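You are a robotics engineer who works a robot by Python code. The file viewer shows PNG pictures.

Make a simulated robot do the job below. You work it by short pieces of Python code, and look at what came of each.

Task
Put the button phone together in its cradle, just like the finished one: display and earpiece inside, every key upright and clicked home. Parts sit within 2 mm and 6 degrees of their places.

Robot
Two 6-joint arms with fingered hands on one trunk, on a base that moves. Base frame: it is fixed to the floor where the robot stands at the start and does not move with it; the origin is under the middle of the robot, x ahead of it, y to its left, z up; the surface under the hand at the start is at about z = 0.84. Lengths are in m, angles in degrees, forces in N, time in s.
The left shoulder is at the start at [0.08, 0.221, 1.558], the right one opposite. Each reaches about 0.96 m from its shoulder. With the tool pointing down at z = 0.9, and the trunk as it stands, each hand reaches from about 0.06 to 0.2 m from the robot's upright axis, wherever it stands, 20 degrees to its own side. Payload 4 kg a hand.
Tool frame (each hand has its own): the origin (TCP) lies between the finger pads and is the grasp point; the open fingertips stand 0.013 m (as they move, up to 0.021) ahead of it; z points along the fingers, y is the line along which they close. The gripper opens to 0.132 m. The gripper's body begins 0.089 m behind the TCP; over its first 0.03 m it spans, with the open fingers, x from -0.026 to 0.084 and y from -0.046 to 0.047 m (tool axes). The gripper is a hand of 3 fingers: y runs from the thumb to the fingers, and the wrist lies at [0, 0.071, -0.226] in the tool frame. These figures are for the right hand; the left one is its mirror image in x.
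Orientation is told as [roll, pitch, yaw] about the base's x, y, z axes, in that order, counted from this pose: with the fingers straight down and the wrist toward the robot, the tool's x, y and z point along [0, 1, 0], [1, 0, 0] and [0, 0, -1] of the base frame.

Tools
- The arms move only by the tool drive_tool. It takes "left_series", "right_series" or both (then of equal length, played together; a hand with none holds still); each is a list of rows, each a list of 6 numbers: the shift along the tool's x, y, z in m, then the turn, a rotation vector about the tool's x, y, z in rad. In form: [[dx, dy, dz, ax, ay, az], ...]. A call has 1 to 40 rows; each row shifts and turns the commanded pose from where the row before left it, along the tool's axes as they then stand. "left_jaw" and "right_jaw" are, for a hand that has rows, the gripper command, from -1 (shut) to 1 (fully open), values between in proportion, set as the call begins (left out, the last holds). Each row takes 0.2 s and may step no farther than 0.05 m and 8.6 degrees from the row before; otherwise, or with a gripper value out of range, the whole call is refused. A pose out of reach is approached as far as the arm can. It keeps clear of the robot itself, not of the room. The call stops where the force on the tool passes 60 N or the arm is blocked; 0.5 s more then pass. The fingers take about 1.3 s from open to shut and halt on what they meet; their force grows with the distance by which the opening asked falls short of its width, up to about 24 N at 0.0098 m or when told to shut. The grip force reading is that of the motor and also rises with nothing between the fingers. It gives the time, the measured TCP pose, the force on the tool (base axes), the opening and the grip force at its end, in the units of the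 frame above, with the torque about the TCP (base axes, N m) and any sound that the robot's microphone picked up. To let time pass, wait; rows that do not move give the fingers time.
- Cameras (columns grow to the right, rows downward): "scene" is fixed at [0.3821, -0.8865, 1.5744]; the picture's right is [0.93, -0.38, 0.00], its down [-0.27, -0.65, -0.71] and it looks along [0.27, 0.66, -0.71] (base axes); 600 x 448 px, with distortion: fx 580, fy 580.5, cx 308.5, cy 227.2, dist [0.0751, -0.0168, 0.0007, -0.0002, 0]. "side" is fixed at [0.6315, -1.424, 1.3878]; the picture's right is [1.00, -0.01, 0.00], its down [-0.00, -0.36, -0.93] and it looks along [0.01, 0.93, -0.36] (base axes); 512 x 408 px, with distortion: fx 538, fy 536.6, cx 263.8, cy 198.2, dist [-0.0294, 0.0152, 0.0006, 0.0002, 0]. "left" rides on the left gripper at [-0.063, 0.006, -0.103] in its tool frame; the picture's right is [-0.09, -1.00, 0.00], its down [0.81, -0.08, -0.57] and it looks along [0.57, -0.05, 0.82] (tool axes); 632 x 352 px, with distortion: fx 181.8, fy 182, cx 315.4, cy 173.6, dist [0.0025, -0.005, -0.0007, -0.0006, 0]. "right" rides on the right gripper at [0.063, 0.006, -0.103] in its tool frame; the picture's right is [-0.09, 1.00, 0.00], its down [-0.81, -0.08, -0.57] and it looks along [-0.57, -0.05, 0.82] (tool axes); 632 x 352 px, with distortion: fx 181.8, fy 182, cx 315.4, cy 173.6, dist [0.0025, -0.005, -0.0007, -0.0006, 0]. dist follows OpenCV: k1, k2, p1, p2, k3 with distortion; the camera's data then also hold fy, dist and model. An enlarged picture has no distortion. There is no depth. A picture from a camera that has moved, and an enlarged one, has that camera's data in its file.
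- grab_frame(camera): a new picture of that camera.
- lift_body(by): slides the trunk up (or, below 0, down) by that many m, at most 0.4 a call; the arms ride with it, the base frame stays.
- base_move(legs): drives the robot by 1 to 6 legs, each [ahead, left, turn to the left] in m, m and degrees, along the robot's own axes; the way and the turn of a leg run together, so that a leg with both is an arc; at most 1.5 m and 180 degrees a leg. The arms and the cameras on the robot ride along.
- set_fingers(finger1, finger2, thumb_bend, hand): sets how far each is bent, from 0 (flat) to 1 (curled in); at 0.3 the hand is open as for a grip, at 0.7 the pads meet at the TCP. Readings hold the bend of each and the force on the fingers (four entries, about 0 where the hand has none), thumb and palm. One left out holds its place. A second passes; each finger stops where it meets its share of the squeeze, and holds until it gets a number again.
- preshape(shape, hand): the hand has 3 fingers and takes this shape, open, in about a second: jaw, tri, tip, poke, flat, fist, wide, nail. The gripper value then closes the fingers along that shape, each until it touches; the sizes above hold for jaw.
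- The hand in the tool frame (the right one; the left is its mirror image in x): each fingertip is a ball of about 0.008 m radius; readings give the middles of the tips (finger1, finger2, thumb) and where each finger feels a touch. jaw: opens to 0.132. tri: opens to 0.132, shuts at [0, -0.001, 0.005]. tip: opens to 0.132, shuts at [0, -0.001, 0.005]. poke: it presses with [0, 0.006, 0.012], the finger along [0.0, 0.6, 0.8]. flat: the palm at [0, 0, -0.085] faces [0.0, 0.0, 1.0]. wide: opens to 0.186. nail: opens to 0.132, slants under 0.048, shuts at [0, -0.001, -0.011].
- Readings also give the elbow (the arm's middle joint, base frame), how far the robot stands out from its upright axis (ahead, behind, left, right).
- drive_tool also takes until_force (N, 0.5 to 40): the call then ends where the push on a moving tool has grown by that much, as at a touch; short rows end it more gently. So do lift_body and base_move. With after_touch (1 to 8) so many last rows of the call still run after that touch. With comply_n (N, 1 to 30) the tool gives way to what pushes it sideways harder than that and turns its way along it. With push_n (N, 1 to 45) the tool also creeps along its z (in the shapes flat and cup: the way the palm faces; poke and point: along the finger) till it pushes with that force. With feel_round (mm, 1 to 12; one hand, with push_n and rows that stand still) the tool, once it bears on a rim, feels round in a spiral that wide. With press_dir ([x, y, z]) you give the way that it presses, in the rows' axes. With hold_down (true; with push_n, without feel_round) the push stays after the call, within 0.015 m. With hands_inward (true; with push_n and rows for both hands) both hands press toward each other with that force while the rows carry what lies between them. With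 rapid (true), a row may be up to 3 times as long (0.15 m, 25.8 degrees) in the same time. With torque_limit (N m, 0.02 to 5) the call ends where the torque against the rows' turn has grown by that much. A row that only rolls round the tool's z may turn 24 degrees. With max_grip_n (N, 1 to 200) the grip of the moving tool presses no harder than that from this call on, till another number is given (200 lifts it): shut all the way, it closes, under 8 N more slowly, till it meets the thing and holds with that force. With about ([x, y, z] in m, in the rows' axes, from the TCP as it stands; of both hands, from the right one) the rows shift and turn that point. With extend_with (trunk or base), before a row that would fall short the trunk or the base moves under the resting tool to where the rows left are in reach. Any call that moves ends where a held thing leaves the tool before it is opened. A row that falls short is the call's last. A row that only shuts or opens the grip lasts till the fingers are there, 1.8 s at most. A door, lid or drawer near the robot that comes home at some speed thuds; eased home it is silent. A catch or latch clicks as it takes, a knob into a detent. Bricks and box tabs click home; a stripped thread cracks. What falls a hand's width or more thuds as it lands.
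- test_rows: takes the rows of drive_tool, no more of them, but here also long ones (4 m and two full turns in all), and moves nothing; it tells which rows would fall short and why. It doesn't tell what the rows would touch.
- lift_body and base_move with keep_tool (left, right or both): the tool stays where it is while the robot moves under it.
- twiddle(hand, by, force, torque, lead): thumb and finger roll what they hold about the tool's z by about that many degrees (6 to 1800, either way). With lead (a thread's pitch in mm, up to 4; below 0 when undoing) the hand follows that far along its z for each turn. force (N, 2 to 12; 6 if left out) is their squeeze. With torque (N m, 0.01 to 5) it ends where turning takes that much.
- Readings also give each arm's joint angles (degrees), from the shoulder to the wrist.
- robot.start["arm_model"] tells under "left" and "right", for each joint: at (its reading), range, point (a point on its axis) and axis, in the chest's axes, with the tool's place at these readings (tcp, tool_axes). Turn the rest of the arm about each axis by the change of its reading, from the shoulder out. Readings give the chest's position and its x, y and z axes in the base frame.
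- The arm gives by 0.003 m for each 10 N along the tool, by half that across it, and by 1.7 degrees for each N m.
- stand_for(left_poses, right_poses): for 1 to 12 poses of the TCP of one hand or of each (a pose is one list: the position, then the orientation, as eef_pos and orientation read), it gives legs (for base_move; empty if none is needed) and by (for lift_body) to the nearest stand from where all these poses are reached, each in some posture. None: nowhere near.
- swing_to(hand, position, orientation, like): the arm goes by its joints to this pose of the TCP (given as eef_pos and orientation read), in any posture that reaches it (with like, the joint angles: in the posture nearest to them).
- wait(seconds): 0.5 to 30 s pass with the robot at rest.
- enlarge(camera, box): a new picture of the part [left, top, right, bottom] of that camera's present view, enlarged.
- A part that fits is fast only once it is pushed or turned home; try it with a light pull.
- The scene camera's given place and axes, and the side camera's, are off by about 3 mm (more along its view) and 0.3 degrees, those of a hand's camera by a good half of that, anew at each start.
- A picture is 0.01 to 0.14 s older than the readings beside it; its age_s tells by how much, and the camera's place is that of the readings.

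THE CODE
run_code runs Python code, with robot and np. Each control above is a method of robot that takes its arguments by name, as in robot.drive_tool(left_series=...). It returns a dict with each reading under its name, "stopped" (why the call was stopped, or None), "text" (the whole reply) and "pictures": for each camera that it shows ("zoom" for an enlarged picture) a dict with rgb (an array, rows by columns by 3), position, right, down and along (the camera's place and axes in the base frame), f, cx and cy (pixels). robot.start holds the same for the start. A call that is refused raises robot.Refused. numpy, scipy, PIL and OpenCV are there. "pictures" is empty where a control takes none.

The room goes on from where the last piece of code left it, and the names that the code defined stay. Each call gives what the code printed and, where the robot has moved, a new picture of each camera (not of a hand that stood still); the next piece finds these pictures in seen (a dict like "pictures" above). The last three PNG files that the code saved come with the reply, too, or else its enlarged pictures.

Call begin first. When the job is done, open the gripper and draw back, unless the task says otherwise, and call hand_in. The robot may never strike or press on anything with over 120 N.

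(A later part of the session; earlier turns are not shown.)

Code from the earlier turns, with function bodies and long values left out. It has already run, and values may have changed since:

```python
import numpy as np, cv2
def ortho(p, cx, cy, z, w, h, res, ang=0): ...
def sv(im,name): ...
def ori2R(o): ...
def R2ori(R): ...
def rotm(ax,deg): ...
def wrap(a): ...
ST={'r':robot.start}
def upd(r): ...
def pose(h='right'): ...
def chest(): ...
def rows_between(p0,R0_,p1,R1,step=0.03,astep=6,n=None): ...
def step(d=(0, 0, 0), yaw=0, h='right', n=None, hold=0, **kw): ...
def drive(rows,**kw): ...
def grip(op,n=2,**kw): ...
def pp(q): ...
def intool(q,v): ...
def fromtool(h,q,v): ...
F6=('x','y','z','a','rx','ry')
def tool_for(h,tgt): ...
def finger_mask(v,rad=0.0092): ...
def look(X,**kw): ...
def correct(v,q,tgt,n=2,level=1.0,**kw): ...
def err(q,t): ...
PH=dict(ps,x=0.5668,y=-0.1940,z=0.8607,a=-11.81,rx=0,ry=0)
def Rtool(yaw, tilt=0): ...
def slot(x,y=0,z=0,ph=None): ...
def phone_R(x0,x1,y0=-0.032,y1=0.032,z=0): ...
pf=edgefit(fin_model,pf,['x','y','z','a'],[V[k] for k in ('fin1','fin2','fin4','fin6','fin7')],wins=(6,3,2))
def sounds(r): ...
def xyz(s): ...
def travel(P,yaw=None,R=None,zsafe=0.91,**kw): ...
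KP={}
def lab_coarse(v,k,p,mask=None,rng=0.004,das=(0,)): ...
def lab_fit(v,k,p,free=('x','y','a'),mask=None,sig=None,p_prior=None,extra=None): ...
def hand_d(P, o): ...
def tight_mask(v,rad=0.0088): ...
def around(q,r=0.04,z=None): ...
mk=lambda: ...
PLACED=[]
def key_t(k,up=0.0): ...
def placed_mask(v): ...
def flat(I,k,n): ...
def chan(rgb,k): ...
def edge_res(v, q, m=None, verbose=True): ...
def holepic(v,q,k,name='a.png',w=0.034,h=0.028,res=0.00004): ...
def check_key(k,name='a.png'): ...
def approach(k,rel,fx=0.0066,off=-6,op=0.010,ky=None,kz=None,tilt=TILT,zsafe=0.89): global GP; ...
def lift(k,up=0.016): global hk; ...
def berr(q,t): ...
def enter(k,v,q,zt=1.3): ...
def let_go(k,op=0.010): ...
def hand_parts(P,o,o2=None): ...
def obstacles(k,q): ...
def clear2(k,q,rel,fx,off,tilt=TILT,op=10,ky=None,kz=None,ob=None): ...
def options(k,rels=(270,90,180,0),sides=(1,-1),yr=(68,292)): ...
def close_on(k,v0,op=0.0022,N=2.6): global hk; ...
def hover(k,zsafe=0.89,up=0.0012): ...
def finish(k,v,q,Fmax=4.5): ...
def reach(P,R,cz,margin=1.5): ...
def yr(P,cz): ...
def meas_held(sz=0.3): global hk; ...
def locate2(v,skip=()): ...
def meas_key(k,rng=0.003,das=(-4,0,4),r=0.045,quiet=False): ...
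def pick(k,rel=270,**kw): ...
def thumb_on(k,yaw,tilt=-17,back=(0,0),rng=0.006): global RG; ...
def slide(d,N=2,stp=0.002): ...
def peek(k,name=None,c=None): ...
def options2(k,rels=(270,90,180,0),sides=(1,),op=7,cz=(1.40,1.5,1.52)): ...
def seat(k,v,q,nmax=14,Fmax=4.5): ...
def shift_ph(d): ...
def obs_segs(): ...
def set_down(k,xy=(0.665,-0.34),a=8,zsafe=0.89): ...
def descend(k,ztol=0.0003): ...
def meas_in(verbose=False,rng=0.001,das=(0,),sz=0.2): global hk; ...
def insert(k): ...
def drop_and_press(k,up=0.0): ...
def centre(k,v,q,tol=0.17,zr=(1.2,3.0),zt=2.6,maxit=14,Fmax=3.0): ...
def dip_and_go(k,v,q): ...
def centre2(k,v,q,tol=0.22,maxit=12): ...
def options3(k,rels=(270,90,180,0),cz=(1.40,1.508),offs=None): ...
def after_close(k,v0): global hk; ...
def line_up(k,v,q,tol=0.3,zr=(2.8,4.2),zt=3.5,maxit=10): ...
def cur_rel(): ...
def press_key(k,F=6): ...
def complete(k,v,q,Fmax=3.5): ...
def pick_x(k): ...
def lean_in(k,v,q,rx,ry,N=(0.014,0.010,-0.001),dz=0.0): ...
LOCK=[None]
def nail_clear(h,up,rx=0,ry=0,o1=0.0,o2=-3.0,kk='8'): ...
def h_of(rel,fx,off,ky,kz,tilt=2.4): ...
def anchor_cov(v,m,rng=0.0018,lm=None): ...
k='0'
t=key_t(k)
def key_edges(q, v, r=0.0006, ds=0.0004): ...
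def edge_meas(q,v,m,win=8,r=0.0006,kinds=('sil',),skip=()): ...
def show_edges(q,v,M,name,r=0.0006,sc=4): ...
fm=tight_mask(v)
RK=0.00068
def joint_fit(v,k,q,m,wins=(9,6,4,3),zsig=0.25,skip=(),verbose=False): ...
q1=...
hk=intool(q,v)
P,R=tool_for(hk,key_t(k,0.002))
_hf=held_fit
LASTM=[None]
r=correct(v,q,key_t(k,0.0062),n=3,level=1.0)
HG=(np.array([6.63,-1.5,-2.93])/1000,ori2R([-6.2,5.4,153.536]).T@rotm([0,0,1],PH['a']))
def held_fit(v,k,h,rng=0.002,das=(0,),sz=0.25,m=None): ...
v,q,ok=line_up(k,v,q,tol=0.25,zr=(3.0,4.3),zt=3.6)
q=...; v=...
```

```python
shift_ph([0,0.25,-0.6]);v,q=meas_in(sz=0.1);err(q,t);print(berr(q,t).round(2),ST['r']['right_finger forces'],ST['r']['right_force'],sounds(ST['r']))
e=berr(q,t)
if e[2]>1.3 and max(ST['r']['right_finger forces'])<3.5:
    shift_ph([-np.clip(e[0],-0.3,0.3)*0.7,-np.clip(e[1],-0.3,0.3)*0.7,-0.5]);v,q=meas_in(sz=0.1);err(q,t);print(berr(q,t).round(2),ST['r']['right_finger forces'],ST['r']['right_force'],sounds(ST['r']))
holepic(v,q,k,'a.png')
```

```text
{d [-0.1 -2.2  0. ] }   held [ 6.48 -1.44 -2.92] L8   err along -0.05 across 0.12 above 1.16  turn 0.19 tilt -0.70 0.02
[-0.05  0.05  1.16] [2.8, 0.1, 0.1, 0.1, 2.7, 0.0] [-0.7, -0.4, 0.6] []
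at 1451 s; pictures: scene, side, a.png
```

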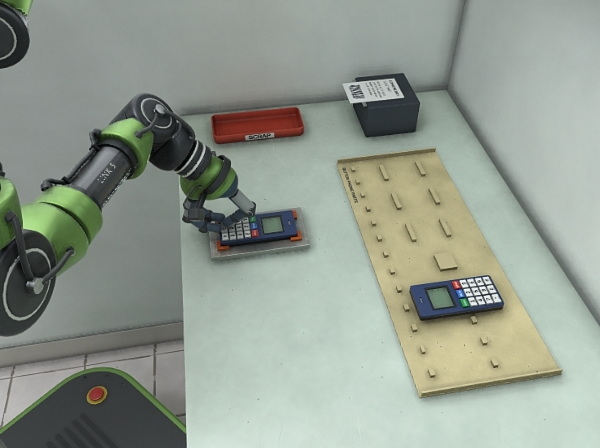

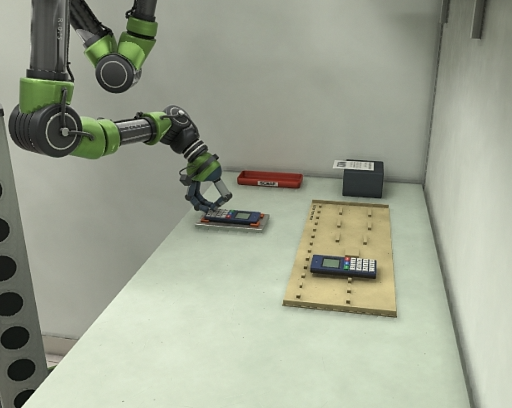

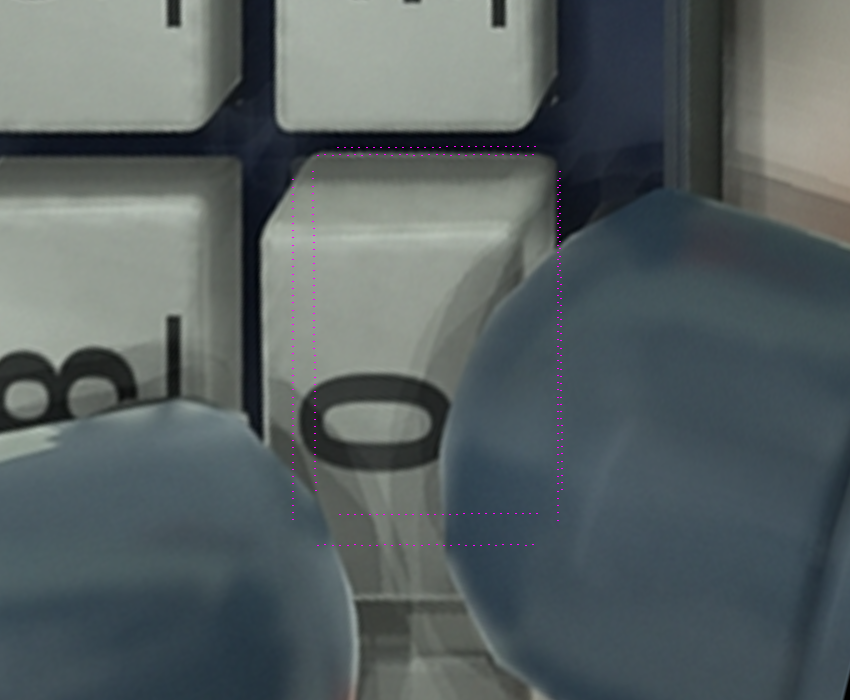

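```python
held_fit=_hf
v,q,done=drop_and_press(k);print(done,PLACED)
```

```text
[]
check 0 ncc 0.99 seen 1.00
   err along 0.05 across 0.18 above 0.00  turn -0.01 tilt 0.00 0.00
   err along 0.07 across 0.22 above -0.08  turn -0.12 tilt -0.41 -0.18
   servo 0 [ -0.07  -1.58 -16.59] [ 0.15  0.2  -0.26]
   servo 1 [-0.    0.97  0.91] [0.16 0.04 0.26]
   servo 2 [-0.21  0.27 -0.28] [ 0.19  0.03 -0.22]
[(890.7, -0.4, ''), (889.8, 0.2, ''), (888.1, 0.0, ''), (889.4, 0.2, ''), (888.2, -0.5, ''), (887.7, 0.1, ''), (886.4, 1.2, ''), (886.0, 2.6, ['heard: snap']), (885.6, 3.5, '')] [None, None, [-0.0032, -0.0329, 0.0147]]
check 0 ncc 0.99 seen 1.00
   err along -0.01 across -0.03 above 0.00  turn 0.06 tilt 0.00 0.00
   err along -0.02 across -0.04 above 0.03  turn 0.02 tilt -0.21 -0.12
True ['9', '#', '6', '*', '7', '4', 'CALL', '3', '1', '5', 'MENU', 'END', '2', '8', '0']
at 1476 s; pictures: scene, right, side, b.png, a.png
```

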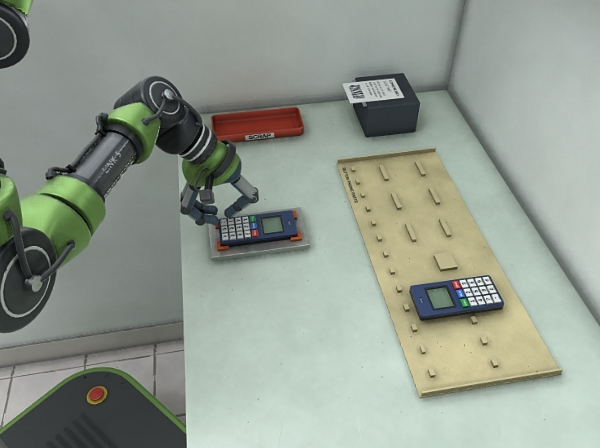

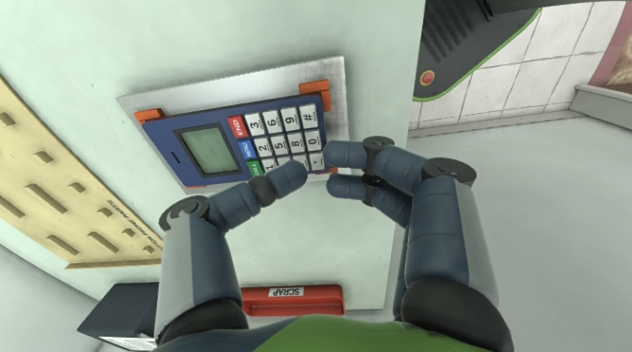

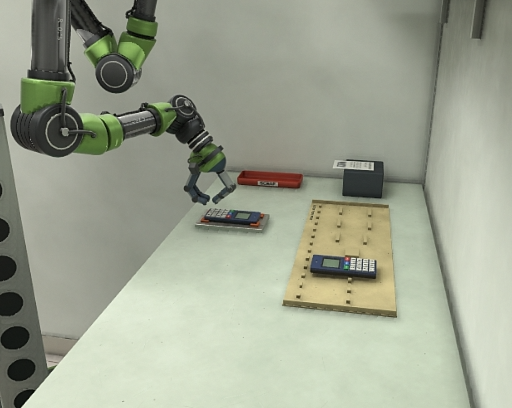

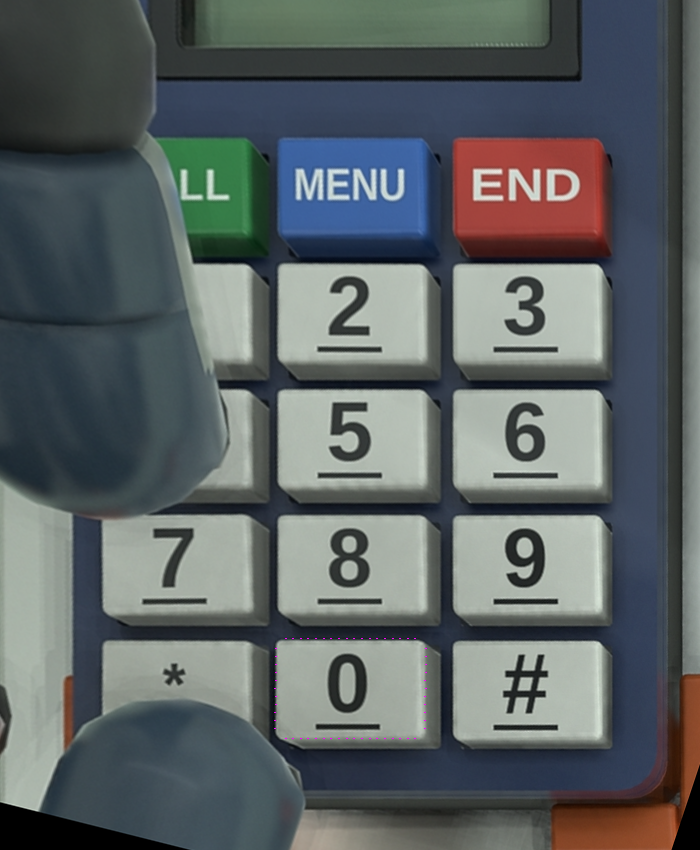

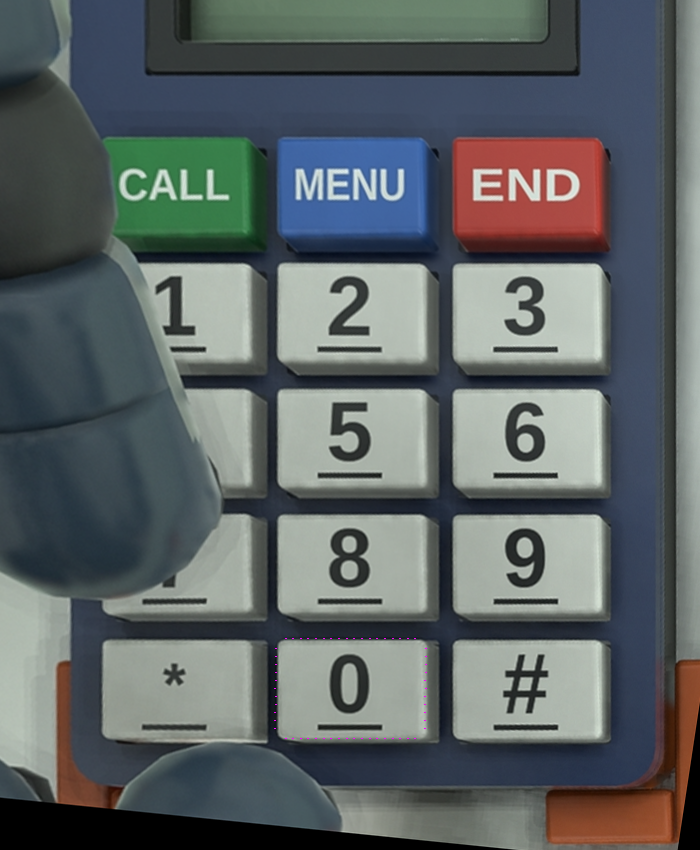

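```python
step([0,0,0.025],n=3);upd(robot.preshape(shape='jaw',hand='right'));grip(0.12,max_grip_n=200)
c=slot(0,0,0);p,Rt=pose();Rg=Rtool(168,0);drive(rows_between(p,Rt,np.array([c['x'],c['y'],0.915]),Rg,0.01,4));upd(robot.wait(seconds=0.8))
v=look(phone_R(-0.075,0.075,-0.04,0.04,0.003));fm=tight_mask(v)
a=anchor_cov(v,finger_mask(v)|placed_mask(v));print(a['n'],a['med'],a.get('fix'),a['labs'])
for j in PLACED:
    t=key_t(j);q=lab_fit(v,j,t,mask=fm);q6=lab_fit(v,j,q,F6,mask=fm);print(j.ljust(5),'res %.3f'%q['med'],end='');err(q6,t)
imA=ortho(v,c['x'],c['y'],c['z']+0.003,0.08,0.15,0.00016,ang=PH['a']-90);sv(imA,'a.png');print(pf)
```

```text
385 0.1872768055448689 [ 0.02  0.05 -0.03  0.03] 15
9     res 0.016   err along -0.00 across 0.01 above -0.02  turn 0.21 tilt -0.02 0.22
#     res 0.017   err along -0.00 across 0.03 above -0.03  turn 0.13 tilt -0.07 0.18
6     res 0.018   err along -0.05 across 0.08 above -0.29  turn 0.04 tilt -0.00 0.87
*     res 0.019   err along -0.06 across 0.06 above -0.12  turn -0.31 tilt 0.42 0.03
7     res 0.018   err along 0.02 across -0.07 above 0.14  turn 0.56 tilt 0.38 -0.08
4     res 0.018   err along 0.01 across -0.07 above 0.12  turn 0.11 tilt 0.23 0.21
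CALL  res 0.015   err along 0.02 across 0.21 above -0.42  turn -0.00 tilt 0.33 -0.11
3     res 0.016   err along -0.01 across -0.00 above 0.01  turn -0.16 tilt -0.46 -0.36
1     res 0.020   err along 0.03 across -0.10 above 0.17  turn -0.13 tilt 0.73 0.27
5     res 0.019   err along 0.05 across -0.11 above 0.26  turn -0.01 tilt 0.26 0.10
MENU  res 0.025   err along 0.01 across 0.06 above -0.16  turn -0.14 tilt -0.09 -0.42
END   res 0.019   err along -0.01 across -0.05 above 0.15  turn -0.03 tilt -0.52 0.71
2     res 0.017   err along 0.03 across -0.07 above 0.15  turn -0.13 tilt 0.41 0.61
8     res 0.018   err along 0.02 across -0.02 above 0.08  turn 0.04 tilt 0.21 0.18
0     res 0.017   err along 0.04 across -0.05 above 0.13  turn 0.06 tilt 0.06 0.04
{'x': np.float64(0.8049242949566412), 'y': np.float64(-0.45074981852893875), 'z': np.float64(0.8620246843352021), 'a': np.float64(168.12001499357208), 'n': 2205, 'med': 0.1432874984807573}
at 1482 s; pictures: scene, right, side, a.png
```

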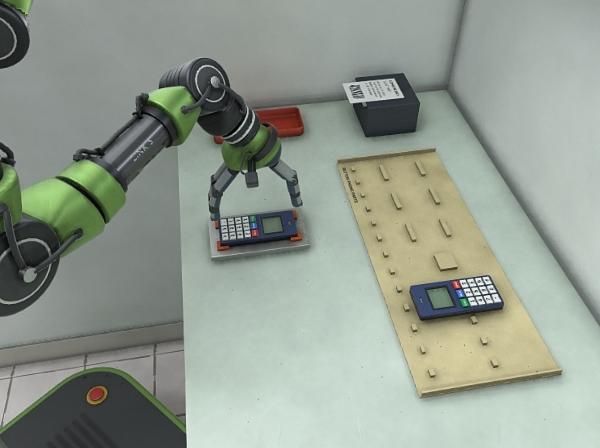

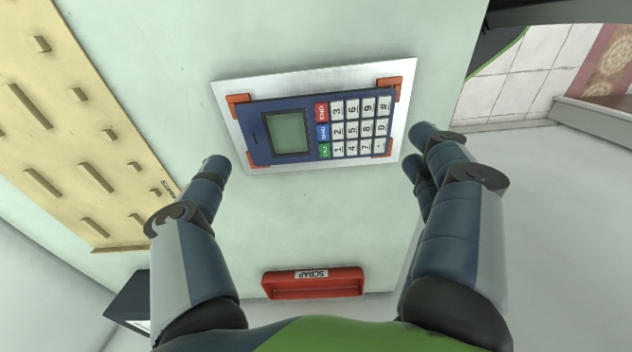

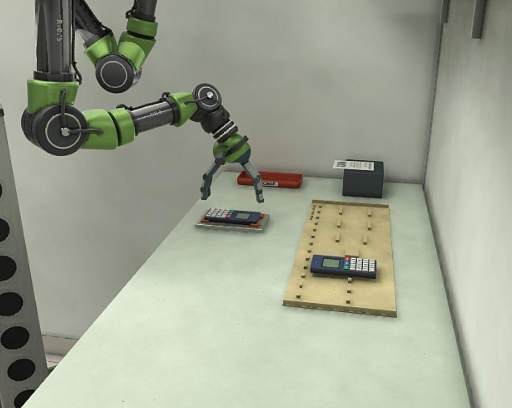

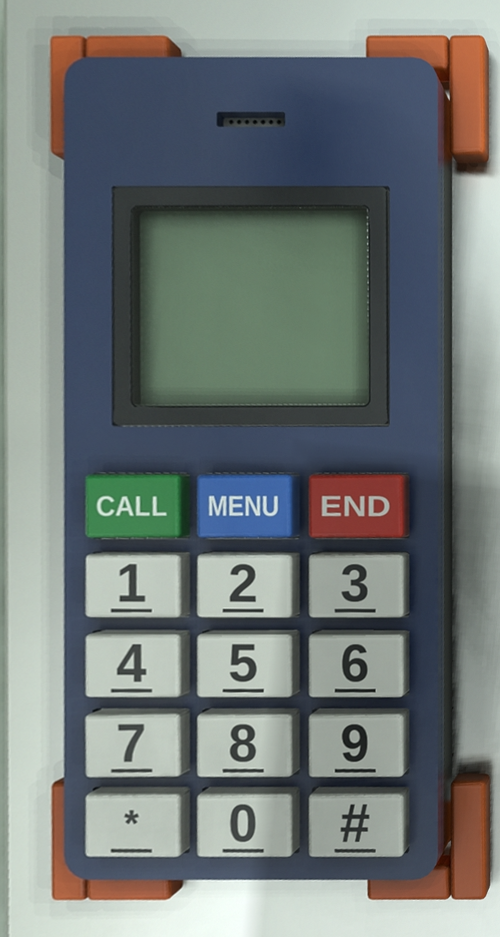

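```python
print(yr([pf['x'],pf['y'],0.92],chest()[0][2]))
travel([pf['x'],pf['y'],0.92],R=Rtool(140,0),zsafe=0.92);upd(robot.wait(seconds=0.8))
Rp=rotm([0,0,1],pf['a']);X=np.array([[x,y,0.003] for x in (-0.075,0.075) for y in (-0.04,0.04)])@Rp.T+xyz(pf)
v=look(X)
imB=ortho(v,pf['x'],pf['y'],pf['z']+0.003,0.08,0.15,0.00016,ang=pf['a']-90)
sv(np.concatenate([np.asarray(imA),np.asarray(imB)],1),'a.png')
```

```text
[[36, 162], [180, 306]]
at 1487 s; pictures: scene, right, side, a.png
```

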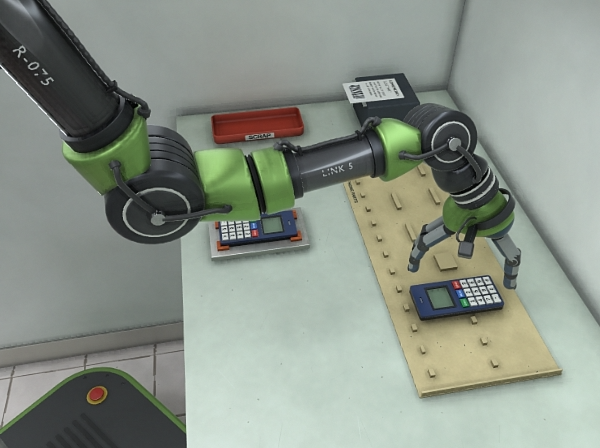

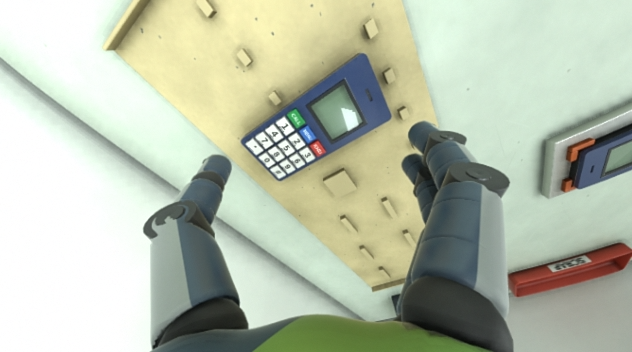

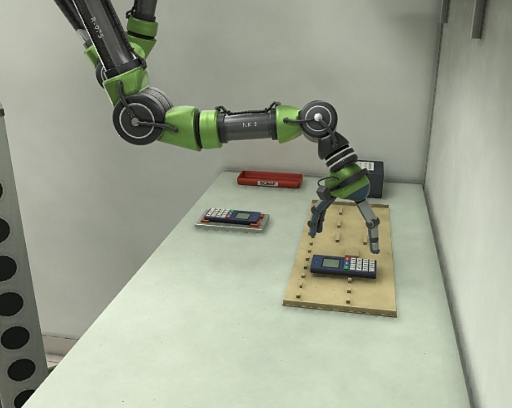

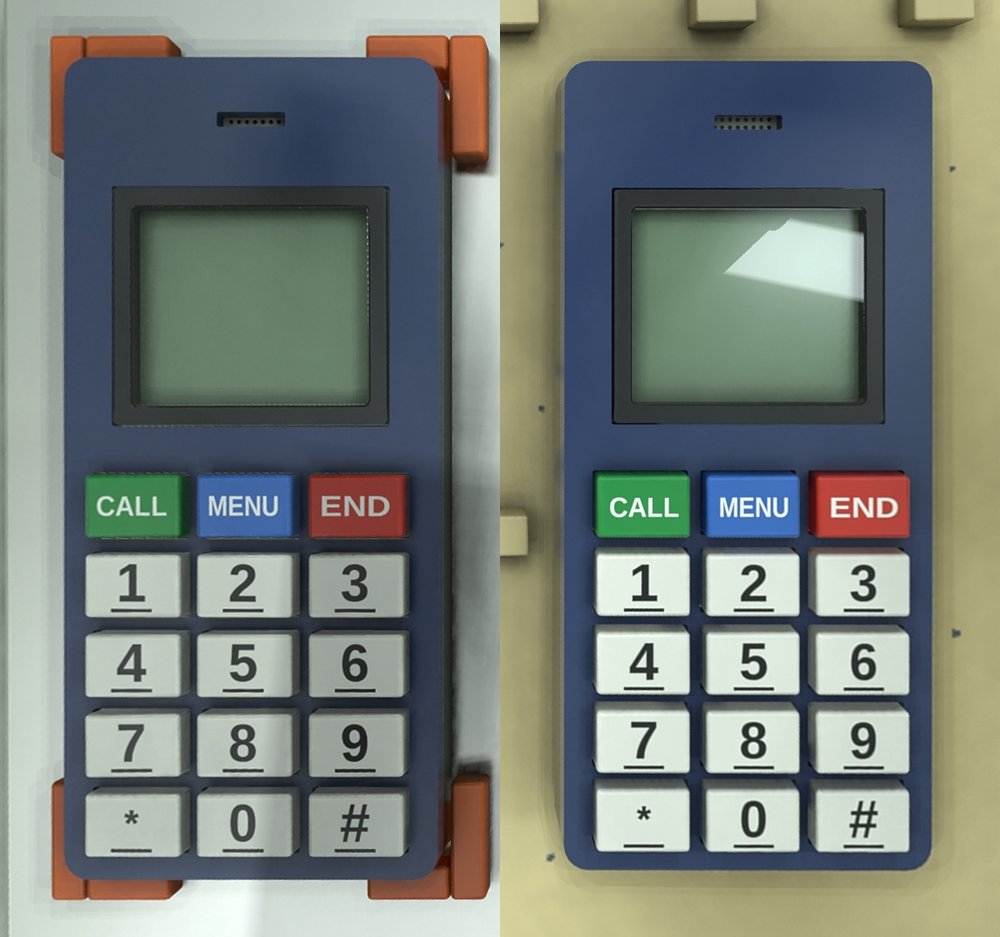

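```python
print(yr([0.60,-0.45,0.99],chest()[0][2]))
travel([0.68,-0.45,0.95],R=Rtool(135,0),zsafe=0.92)
travel([0.58,-0.45,1.0],R=Rtool(135,0),zsafe=0.95)
r=upd(robot.drive_tool(right_series=[[0]*6]*3,right_jaw=1.0))
r=upd(robot.wait(seconds=2));print(r['right_eef_pos'] if 'right_eef_pos' in r else pose()[0],r['right_opening'],r['right_mean force'],r['right_finger forces'],sounds(r))
z1=robot.enlarge(camera='scene',box=[195,185,335,285]);z2=robot.enlarge(camera='side',box=[185,185,285,255]);z3=robot.enlarge(camera='side',box=[230,150,420,325])
```

```text
[[78, 156], [174, 252]]
[0.5799, -0.4493, 1.0005] 0.1322 [-0.07, 0.25, 0.15] [0.0, 0.0, 0.0, 0.0, 0.1, 0.0] []
at 1493 s; pictures: scene, right, side, 6592_zoom.png, 6593_zoom.png, 6594_zoom.png
```

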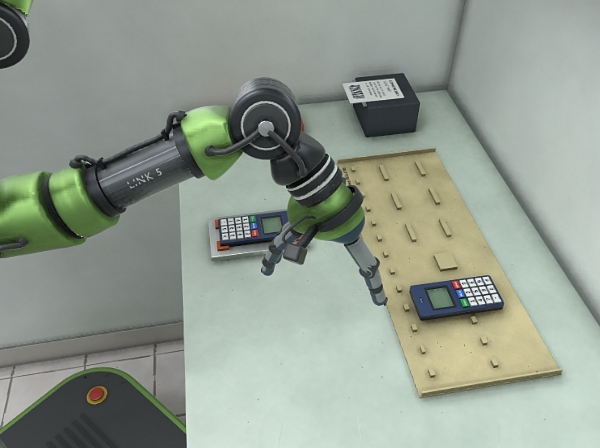

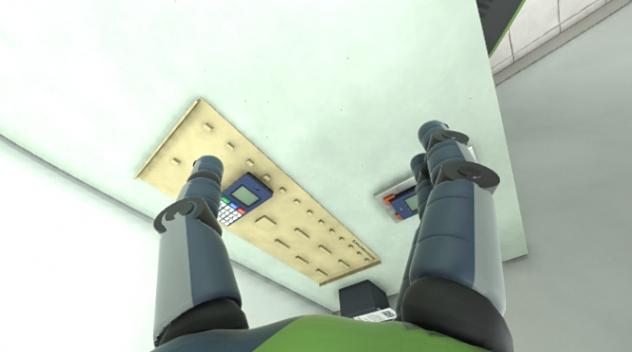

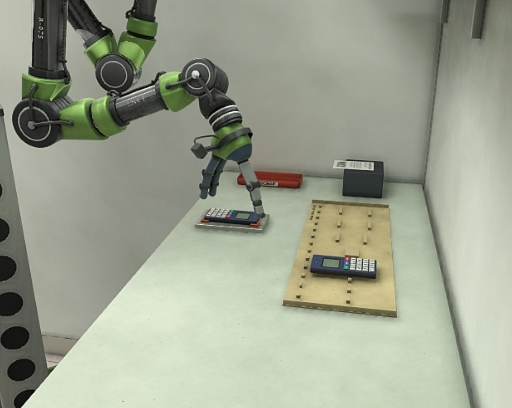

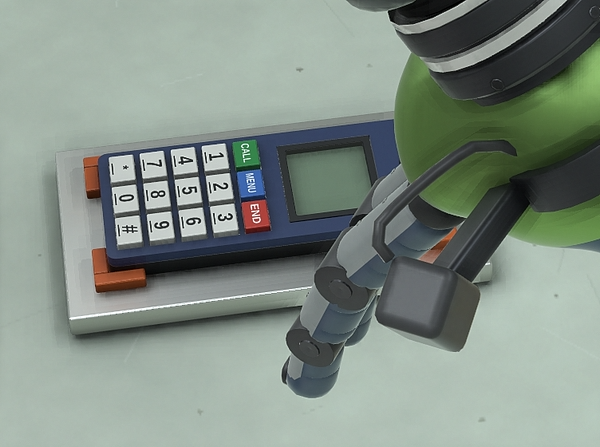

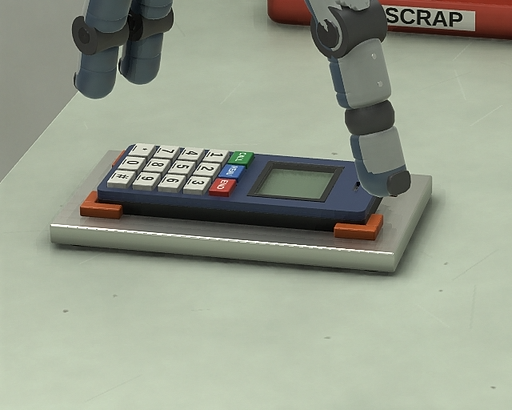

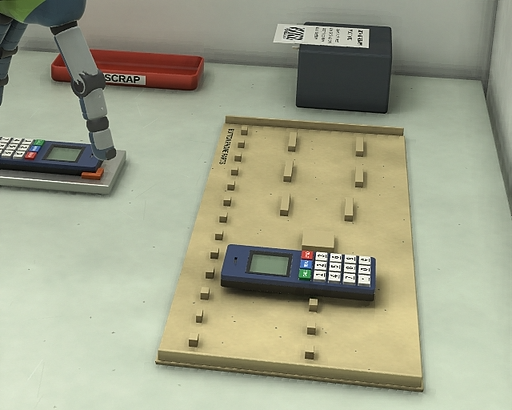

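Request:
hand_in()

```text
Handed in.
```

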